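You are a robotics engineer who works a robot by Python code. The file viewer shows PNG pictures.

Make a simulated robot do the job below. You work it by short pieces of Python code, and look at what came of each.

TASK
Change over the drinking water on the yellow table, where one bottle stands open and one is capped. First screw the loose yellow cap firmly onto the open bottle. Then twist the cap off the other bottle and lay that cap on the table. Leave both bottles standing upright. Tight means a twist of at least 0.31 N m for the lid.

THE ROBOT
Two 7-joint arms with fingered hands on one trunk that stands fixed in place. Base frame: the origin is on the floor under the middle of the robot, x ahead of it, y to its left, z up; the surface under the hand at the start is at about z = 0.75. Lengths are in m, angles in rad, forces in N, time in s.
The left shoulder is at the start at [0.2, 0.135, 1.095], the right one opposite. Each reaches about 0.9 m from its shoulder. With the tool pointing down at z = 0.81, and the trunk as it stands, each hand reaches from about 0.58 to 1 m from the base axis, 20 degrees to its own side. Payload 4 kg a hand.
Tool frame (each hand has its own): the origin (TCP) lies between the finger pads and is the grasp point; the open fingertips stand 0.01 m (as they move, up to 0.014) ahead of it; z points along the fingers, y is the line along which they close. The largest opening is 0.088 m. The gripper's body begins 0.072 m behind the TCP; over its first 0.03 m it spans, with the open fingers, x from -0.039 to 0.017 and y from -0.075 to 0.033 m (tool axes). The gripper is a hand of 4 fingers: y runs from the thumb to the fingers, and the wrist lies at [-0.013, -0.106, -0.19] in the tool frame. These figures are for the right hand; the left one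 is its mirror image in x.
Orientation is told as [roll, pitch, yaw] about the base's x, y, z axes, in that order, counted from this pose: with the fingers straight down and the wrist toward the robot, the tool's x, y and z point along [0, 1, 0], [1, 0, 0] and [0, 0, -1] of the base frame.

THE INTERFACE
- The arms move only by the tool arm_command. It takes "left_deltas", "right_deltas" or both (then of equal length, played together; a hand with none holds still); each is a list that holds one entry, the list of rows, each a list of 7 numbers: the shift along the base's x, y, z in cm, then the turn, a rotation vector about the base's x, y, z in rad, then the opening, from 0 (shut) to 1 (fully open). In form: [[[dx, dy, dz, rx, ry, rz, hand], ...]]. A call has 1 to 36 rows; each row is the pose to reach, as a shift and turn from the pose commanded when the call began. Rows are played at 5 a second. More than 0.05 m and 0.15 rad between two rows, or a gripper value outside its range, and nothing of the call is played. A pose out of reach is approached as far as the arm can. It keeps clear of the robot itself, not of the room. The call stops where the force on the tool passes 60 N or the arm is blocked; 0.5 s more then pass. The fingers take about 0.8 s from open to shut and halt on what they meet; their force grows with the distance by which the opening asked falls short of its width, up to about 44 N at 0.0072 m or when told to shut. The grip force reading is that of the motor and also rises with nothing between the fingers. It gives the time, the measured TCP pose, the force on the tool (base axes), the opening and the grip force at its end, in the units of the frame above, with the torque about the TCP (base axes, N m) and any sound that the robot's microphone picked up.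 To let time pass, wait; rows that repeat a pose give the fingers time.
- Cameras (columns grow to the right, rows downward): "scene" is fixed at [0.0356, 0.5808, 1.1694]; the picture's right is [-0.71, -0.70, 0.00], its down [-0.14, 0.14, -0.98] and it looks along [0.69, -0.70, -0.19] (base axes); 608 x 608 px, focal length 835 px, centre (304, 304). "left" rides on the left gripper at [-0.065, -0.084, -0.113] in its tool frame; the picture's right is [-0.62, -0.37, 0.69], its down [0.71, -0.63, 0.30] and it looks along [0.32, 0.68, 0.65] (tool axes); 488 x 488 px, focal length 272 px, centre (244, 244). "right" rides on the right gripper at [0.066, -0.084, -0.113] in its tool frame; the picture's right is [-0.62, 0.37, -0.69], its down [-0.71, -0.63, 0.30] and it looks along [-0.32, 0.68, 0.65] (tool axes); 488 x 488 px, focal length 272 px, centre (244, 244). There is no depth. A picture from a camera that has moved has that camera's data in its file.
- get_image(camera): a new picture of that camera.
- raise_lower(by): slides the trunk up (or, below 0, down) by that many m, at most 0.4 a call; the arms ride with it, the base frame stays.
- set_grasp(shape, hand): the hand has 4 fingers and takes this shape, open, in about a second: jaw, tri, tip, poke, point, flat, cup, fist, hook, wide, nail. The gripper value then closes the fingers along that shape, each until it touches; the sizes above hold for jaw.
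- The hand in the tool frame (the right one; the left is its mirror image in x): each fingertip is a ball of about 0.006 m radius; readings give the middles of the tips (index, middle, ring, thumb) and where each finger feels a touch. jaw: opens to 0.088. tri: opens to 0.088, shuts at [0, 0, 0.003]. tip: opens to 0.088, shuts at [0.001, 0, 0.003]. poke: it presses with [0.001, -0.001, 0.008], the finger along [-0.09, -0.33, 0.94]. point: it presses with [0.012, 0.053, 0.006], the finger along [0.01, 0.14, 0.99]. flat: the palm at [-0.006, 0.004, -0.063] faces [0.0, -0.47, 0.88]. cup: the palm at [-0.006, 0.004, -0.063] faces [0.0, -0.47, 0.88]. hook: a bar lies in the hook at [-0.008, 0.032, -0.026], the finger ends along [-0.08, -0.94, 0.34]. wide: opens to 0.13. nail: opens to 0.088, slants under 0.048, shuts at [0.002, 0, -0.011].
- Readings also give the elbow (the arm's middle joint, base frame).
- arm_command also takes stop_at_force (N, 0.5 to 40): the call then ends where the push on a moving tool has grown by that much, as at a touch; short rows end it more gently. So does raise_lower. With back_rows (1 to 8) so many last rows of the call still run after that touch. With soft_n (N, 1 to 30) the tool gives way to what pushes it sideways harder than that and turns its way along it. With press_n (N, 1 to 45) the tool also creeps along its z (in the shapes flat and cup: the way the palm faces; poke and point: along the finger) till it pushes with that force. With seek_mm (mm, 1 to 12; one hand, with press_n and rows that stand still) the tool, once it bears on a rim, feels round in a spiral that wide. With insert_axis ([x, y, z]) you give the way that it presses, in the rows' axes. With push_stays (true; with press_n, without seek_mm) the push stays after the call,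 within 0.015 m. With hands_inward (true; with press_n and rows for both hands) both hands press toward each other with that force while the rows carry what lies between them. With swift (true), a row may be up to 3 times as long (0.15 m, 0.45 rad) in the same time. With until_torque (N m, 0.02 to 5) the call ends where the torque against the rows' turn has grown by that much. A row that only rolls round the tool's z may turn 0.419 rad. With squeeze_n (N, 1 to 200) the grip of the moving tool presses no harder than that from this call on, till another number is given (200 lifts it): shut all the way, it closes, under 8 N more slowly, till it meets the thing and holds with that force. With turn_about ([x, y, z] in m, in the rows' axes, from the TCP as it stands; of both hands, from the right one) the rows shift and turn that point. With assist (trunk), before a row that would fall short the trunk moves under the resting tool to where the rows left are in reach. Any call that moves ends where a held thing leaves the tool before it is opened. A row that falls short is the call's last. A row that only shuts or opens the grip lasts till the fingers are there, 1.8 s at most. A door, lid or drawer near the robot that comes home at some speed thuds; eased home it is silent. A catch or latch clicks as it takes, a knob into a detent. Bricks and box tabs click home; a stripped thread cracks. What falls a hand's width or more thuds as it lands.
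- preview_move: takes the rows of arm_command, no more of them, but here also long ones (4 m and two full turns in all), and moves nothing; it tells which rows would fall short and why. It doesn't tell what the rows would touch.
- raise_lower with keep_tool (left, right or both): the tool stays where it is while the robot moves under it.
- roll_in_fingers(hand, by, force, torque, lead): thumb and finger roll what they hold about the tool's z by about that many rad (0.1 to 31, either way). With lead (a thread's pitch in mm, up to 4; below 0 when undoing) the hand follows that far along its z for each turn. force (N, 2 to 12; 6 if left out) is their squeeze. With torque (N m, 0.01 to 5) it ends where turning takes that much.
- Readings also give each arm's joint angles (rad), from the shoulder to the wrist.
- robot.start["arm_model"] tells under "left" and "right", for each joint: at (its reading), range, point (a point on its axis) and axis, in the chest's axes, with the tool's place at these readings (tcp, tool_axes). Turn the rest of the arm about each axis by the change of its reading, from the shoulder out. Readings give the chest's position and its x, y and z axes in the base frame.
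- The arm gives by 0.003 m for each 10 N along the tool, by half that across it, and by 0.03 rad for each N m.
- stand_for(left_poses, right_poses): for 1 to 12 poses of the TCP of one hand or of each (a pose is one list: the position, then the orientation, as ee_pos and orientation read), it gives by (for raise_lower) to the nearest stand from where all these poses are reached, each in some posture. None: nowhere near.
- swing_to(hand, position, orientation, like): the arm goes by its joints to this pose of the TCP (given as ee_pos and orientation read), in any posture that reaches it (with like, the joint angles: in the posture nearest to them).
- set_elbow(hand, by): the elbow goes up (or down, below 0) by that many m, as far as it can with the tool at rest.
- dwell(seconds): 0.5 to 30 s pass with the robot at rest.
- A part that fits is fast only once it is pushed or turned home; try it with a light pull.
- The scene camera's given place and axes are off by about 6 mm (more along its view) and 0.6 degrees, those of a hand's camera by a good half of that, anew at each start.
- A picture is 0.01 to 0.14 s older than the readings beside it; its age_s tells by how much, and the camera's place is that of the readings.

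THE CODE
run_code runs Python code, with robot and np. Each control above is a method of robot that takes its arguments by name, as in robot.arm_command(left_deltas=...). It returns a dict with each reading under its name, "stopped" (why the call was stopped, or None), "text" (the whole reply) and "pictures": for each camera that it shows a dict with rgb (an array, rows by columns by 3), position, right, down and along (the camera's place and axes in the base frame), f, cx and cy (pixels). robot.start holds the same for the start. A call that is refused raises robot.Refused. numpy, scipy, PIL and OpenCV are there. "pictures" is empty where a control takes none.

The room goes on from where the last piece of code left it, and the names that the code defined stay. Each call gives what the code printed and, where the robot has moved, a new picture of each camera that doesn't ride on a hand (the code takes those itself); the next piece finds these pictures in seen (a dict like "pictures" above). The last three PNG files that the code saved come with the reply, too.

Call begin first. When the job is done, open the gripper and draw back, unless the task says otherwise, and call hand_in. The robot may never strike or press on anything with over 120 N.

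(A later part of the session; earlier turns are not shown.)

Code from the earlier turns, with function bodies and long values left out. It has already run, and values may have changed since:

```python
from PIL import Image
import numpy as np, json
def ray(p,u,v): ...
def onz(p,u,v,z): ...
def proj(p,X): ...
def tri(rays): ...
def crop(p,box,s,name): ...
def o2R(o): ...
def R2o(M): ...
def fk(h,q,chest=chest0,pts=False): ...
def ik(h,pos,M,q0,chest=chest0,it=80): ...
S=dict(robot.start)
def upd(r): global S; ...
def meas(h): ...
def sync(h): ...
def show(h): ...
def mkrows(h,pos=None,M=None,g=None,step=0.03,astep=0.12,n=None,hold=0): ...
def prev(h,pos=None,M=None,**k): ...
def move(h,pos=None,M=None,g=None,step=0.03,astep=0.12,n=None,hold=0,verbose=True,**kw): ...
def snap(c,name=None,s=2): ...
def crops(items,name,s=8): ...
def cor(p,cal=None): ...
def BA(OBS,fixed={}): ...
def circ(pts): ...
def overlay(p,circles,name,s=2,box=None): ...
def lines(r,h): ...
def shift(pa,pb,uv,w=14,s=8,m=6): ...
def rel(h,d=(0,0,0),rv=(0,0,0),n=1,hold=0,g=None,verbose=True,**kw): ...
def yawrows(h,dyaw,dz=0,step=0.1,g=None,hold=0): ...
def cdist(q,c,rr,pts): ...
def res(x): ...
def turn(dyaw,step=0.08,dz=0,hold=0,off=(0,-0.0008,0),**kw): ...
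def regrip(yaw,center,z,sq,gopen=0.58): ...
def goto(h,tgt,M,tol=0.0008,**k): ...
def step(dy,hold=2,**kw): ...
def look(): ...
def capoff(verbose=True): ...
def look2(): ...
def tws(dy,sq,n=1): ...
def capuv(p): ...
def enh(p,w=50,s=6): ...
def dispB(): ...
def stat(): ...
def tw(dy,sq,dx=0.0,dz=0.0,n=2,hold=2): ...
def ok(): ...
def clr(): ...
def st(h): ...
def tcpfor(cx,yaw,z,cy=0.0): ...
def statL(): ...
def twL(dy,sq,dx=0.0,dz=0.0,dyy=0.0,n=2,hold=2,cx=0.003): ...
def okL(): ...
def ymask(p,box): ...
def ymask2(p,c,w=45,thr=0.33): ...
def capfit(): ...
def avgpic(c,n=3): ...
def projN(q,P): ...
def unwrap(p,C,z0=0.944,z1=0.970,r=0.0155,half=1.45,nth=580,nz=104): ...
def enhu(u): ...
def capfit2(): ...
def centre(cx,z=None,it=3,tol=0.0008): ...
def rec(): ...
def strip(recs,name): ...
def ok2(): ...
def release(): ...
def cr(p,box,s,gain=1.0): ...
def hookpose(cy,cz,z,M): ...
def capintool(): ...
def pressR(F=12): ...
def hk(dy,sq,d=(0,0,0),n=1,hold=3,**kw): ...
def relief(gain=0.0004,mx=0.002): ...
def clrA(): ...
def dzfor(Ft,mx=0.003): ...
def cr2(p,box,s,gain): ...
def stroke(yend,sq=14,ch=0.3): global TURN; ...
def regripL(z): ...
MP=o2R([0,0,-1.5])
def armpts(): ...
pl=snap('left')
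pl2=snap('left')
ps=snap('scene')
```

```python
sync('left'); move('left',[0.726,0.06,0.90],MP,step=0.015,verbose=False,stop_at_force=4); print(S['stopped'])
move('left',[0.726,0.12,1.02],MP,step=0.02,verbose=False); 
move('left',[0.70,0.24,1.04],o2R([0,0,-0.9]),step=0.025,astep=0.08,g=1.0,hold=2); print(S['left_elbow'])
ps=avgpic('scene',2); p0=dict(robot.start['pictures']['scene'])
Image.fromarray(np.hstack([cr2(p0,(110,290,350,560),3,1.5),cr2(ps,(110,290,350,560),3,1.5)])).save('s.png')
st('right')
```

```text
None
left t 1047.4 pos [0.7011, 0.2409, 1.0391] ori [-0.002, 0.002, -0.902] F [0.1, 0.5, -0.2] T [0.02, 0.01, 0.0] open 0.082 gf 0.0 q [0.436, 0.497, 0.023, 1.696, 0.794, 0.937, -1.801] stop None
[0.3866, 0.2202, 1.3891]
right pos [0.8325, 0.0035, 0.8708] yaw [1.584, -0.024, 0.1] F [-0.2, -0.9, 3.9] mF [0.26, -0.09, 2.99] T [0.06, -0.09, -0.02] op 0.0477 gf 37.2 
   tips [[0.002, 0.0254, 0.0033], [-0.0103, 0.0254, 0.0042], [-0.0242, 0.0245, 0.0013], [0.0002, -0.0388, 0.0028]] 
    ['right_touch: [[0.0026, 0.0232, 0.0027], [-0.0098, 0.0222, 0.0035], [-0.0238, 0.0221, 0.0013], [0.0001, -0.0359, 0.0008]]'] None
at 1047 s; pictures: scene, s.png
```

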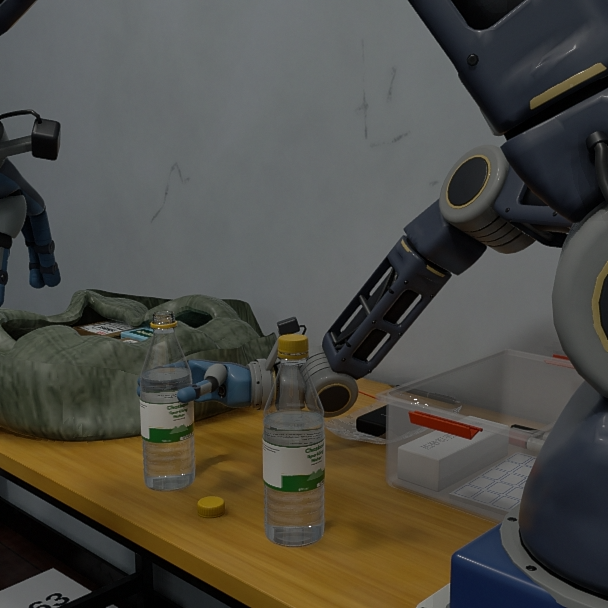

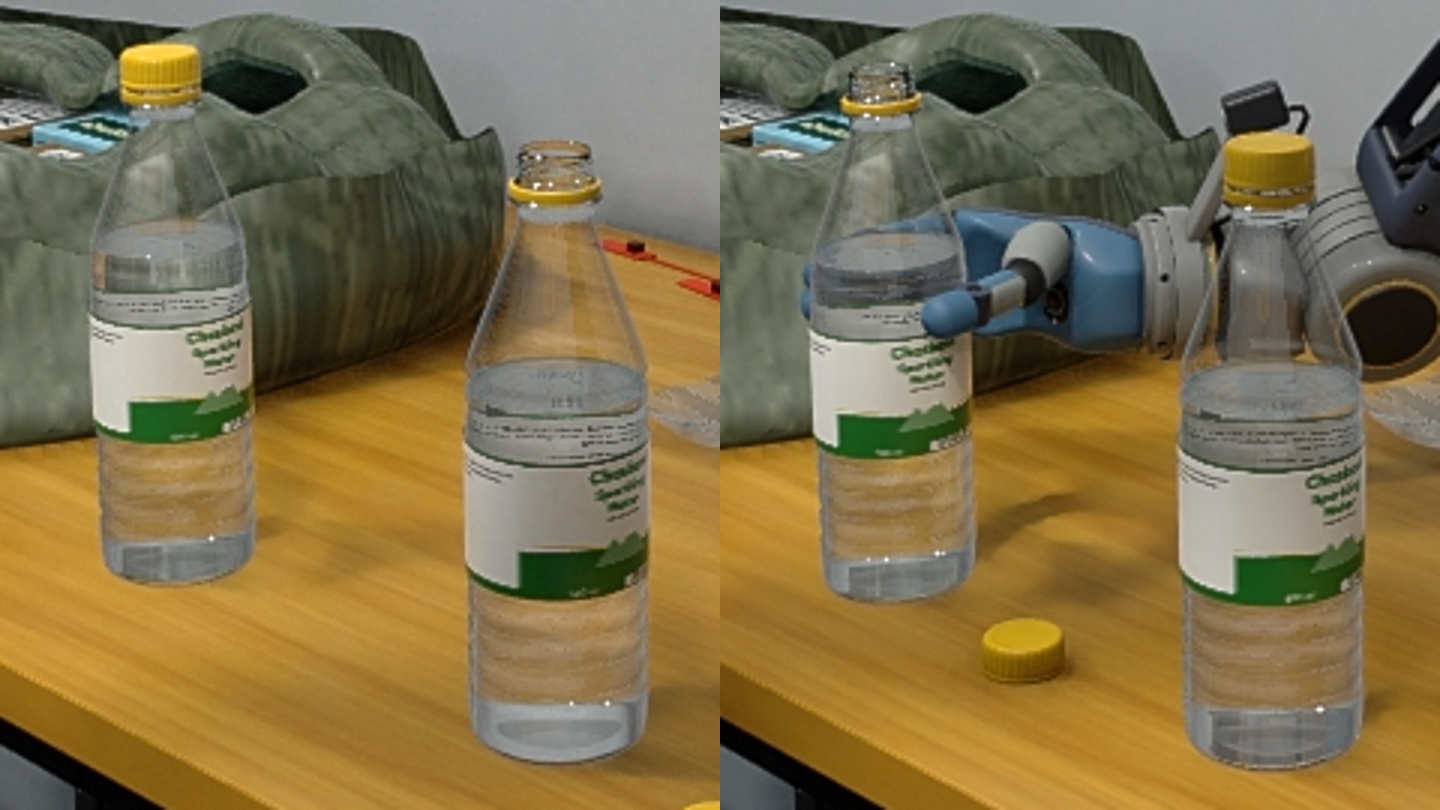

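```python
rel('right',hold=4,g=0.0,verbose=False,squeeze_n=15.0)
rel('right',(0,0,0.001),hold=4,g=0.0,verbose=False,squeeze_n=3.0); st('right')
rel('right',hold=3,g=0.74,verbose=False); rel('right',hold=3,g=0.85,verbose=False)
rel('right',(-0.004,0,0),hold=4,g=1.0,verbose=False); st('right')
sync('right'); p,M=meas('right')
move('right',p+[0,0,0.06],o2R([np.pi/2,0,0.10]),step=0.01,hold=2,stop_at_force=2.5)
if not S['stopped']:
    move('right',p+[0,-0.01,0.16],None,step=0.015,hold=2,stop_at_force=3)
print(S['right_elbow'],clr())
prev('right',[0.72,-0.22,1.08],None)
```

```text
right pos [0.8326, 0.0035, 0.8708] yaw [1.582, -0.021, 0.097] F [0.7, 0.1, -0.5] mF [0.83, -0.48, 0.32] T [-0.03, -0.02, 0.01] op 0.0547 gf 3.1 
   tips [[0.0049, 0.0262, 0.0031], [-0.0089, 0.0264, 0.0045], [-0.0232, 0.0255, 0.0013], [0.0002, -0.0409, 0.0038]] 
    ['right_touch: [[0.005, 0.0232, 0.0034], [-0.0084, 0.0231, 0.005], [-0.0234, 0.0225, 0.002], [0.0006, -0.0387, -0.0011]]'] None
right pos [0.8288, 0.0034, 0.8706] yaw [1.582, -0.021, 0.097] F [-0.6, 0.4, 0.4] mF [0.2, -0.11, -0.19] T [-0.01, 0.0, 0.0] op 0.086 gf 0.1 
   tips [[0.0048, 0.0483, 0.0015], [-0.0096, 0.0494, 0.0043], [-0.0234, 0.05, -0.0003], [0.0, -0.0508, 0.001]] 
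    [] None
right t 1056.9 pos [0.8278, 0.0043, 0.9292] ori [1.57, -0.008, 0.097] F [0.2, -0.4, -0.2] T [0.0, 0.0, -0.01] open 0.086 gf 0.1 q [0.424, 1.302, 0.508, 1.393, -1.538, -1.023, 1.969] stop None
right t 1061.5 pos [0.8279, -0.0062, 1.0297] ori [1.57, -0.008, 0.097] F [0.1, -0.4, 0.0] T [0.01, 0.0, -0.04] open 0.086 gf 0.0 q [0.463, 1.079, 0.527, 1.497, -1.524, -1.002, 2.094] stop None
[0.5058, -0.2667, 1.2323] 0.18569628924270787
every row is in reach
right fingertips at the last pose, as now bent (base frame): [[0.768, -0.212, 1.085], [0.768, -0.21, 1.07], [0.769, -0.214, 1.057], [0.669, -0.223, 1.08]]
at 1062 s; pictures: scene
```

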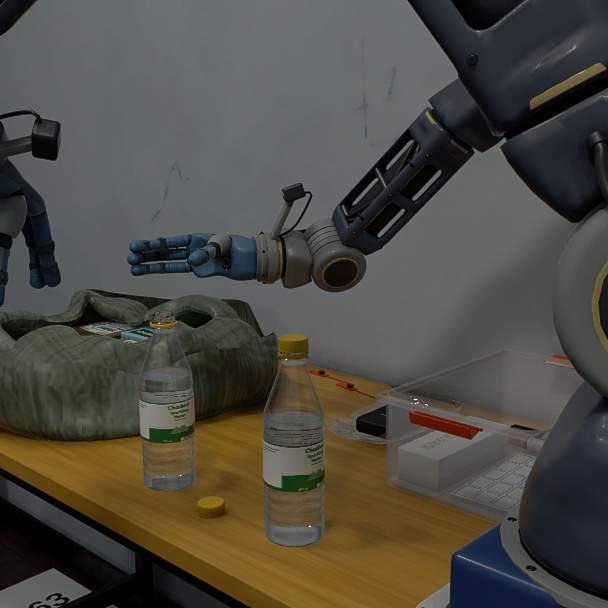

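```python
sync('right'); move('right',[0.79,-0.08,1.11],None,step=0.02,hold=2); print(S['right_elbow'])
upd(robot.dwell(seconds=2.0))
ps=avgpic('scene',3)
Image.fromarray(np.vstack([cr2(p0,(0,270,608,608),2,1.5),cr2(ps,(0,270,608,608),2,1.5)])).save('s.png')
pl=snap('left','l.png')
Image.fromarray(np.hstack([cr2(p0,(138,296,188,346),12,1.5),cr2(ps,(263,325,323,385),10,1.5)])).save('c.png')
```

```text
right t 1063.2 pos [0.7917, -0.081, 1.1096] ori [1.57, -0.008, 0.095] F [0.1, 0.0, -0.1] T [-0.02, 0.0, 0.02] open 0.086 gf 0.1 q [0.63, 0.866, 0.522, 1.62, -1.613, -1.101, 2.246] stop None
[0.4538, -0.2939, 1.2952]
pic 256 left
at 1065 s; pictures: scene, s.png, l.png, c.png
```

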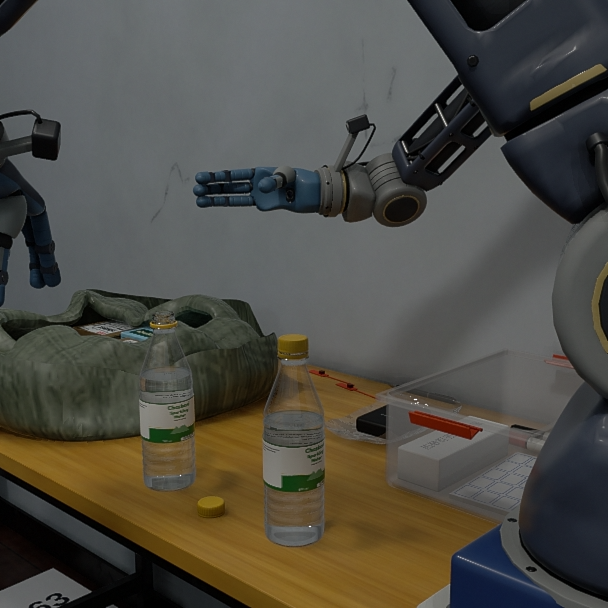

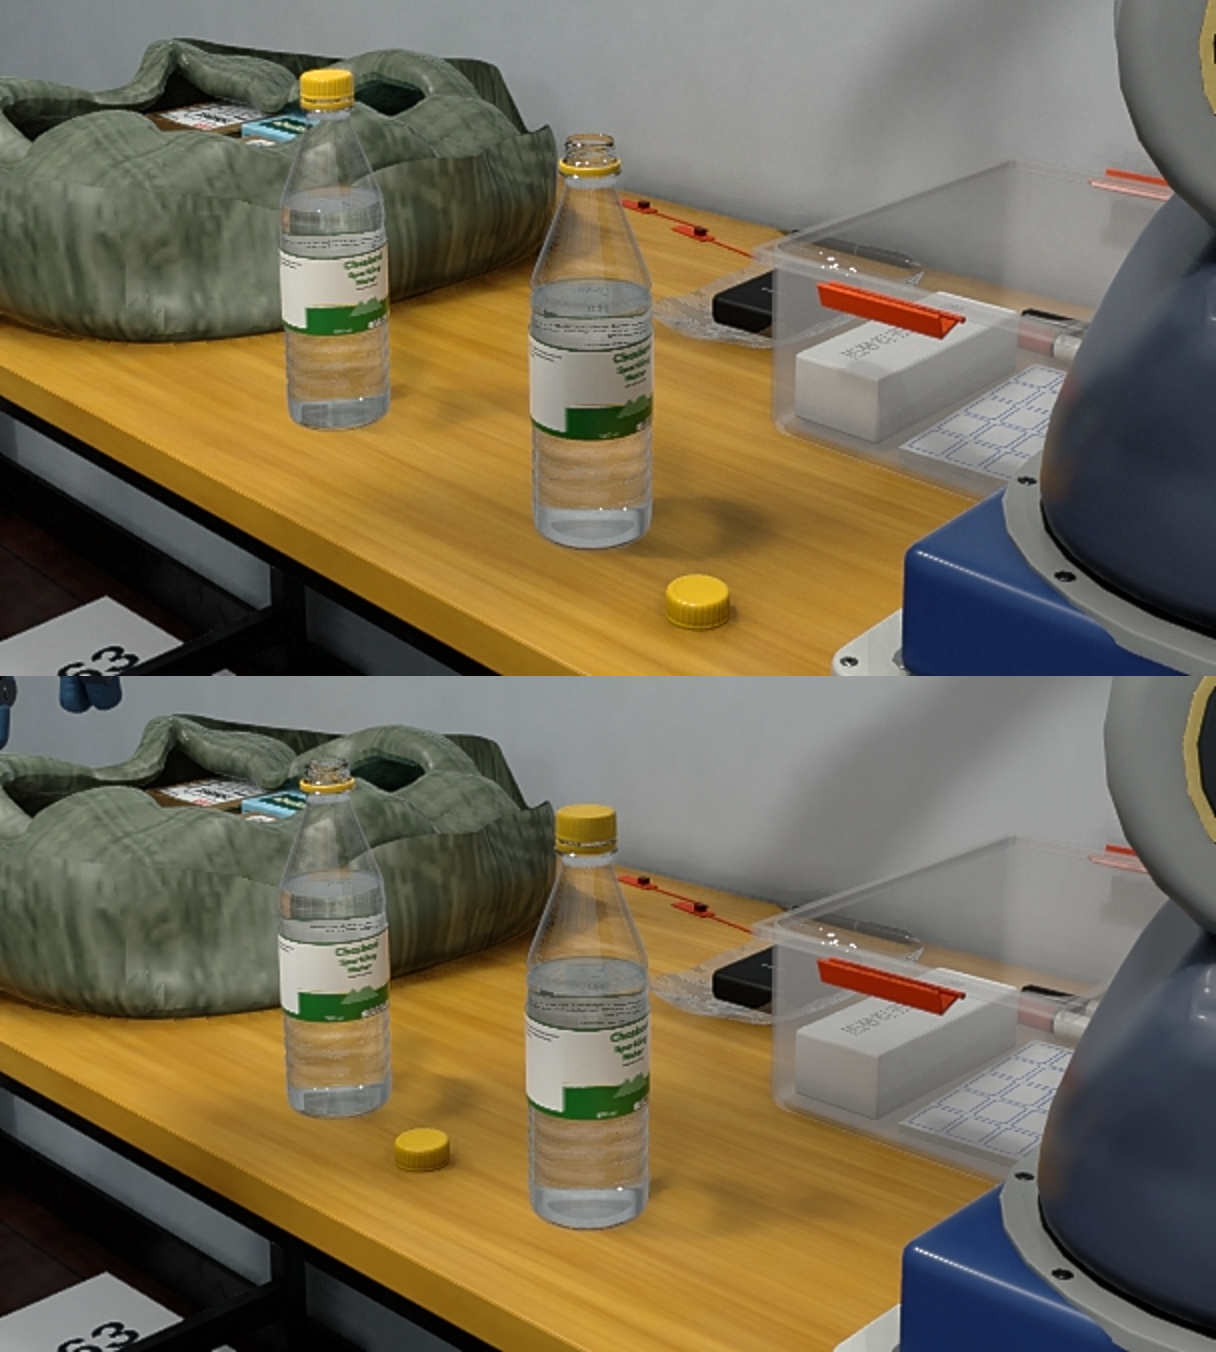

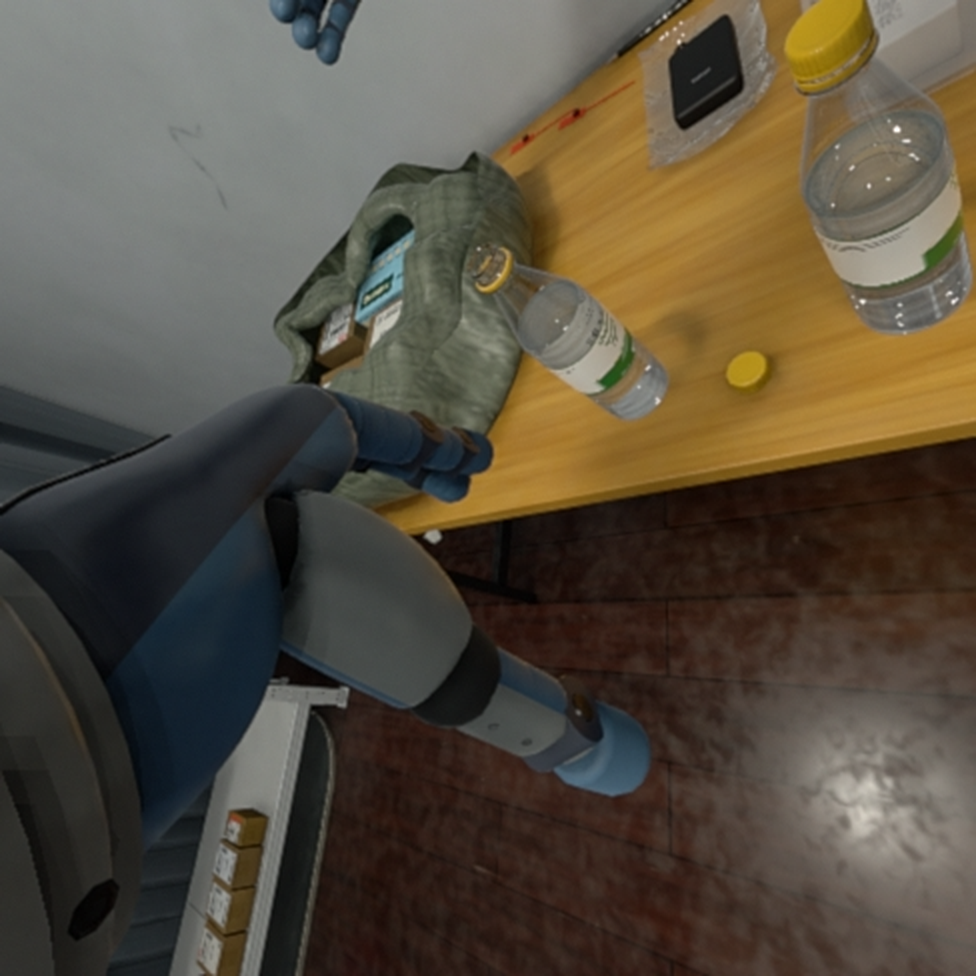

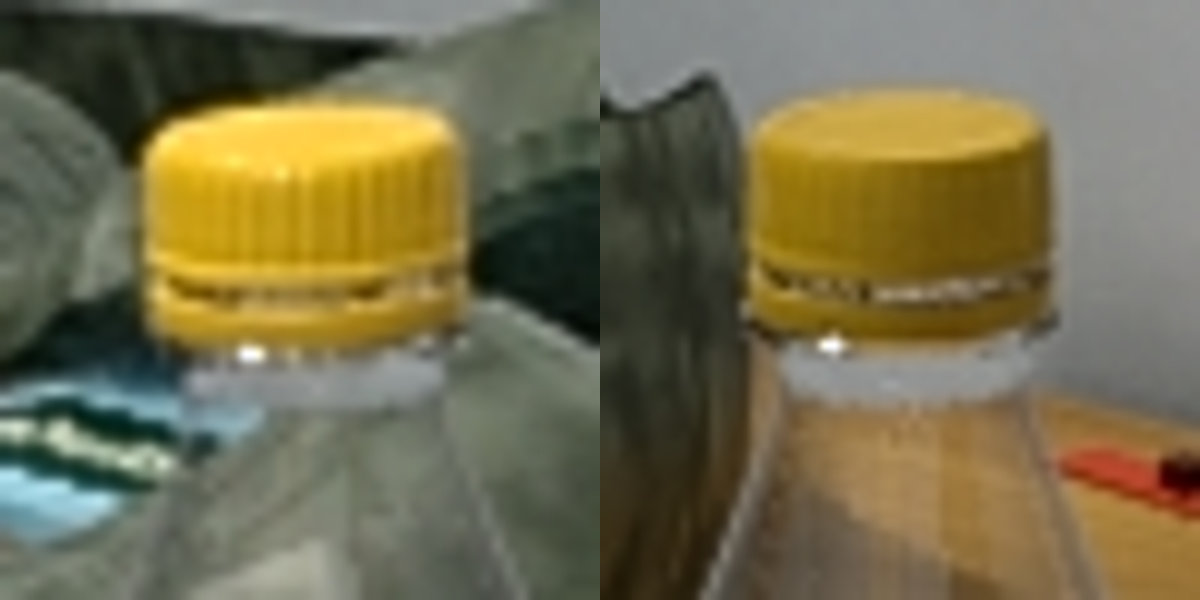

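Request:
hand_in()

```text
Handed in.
```

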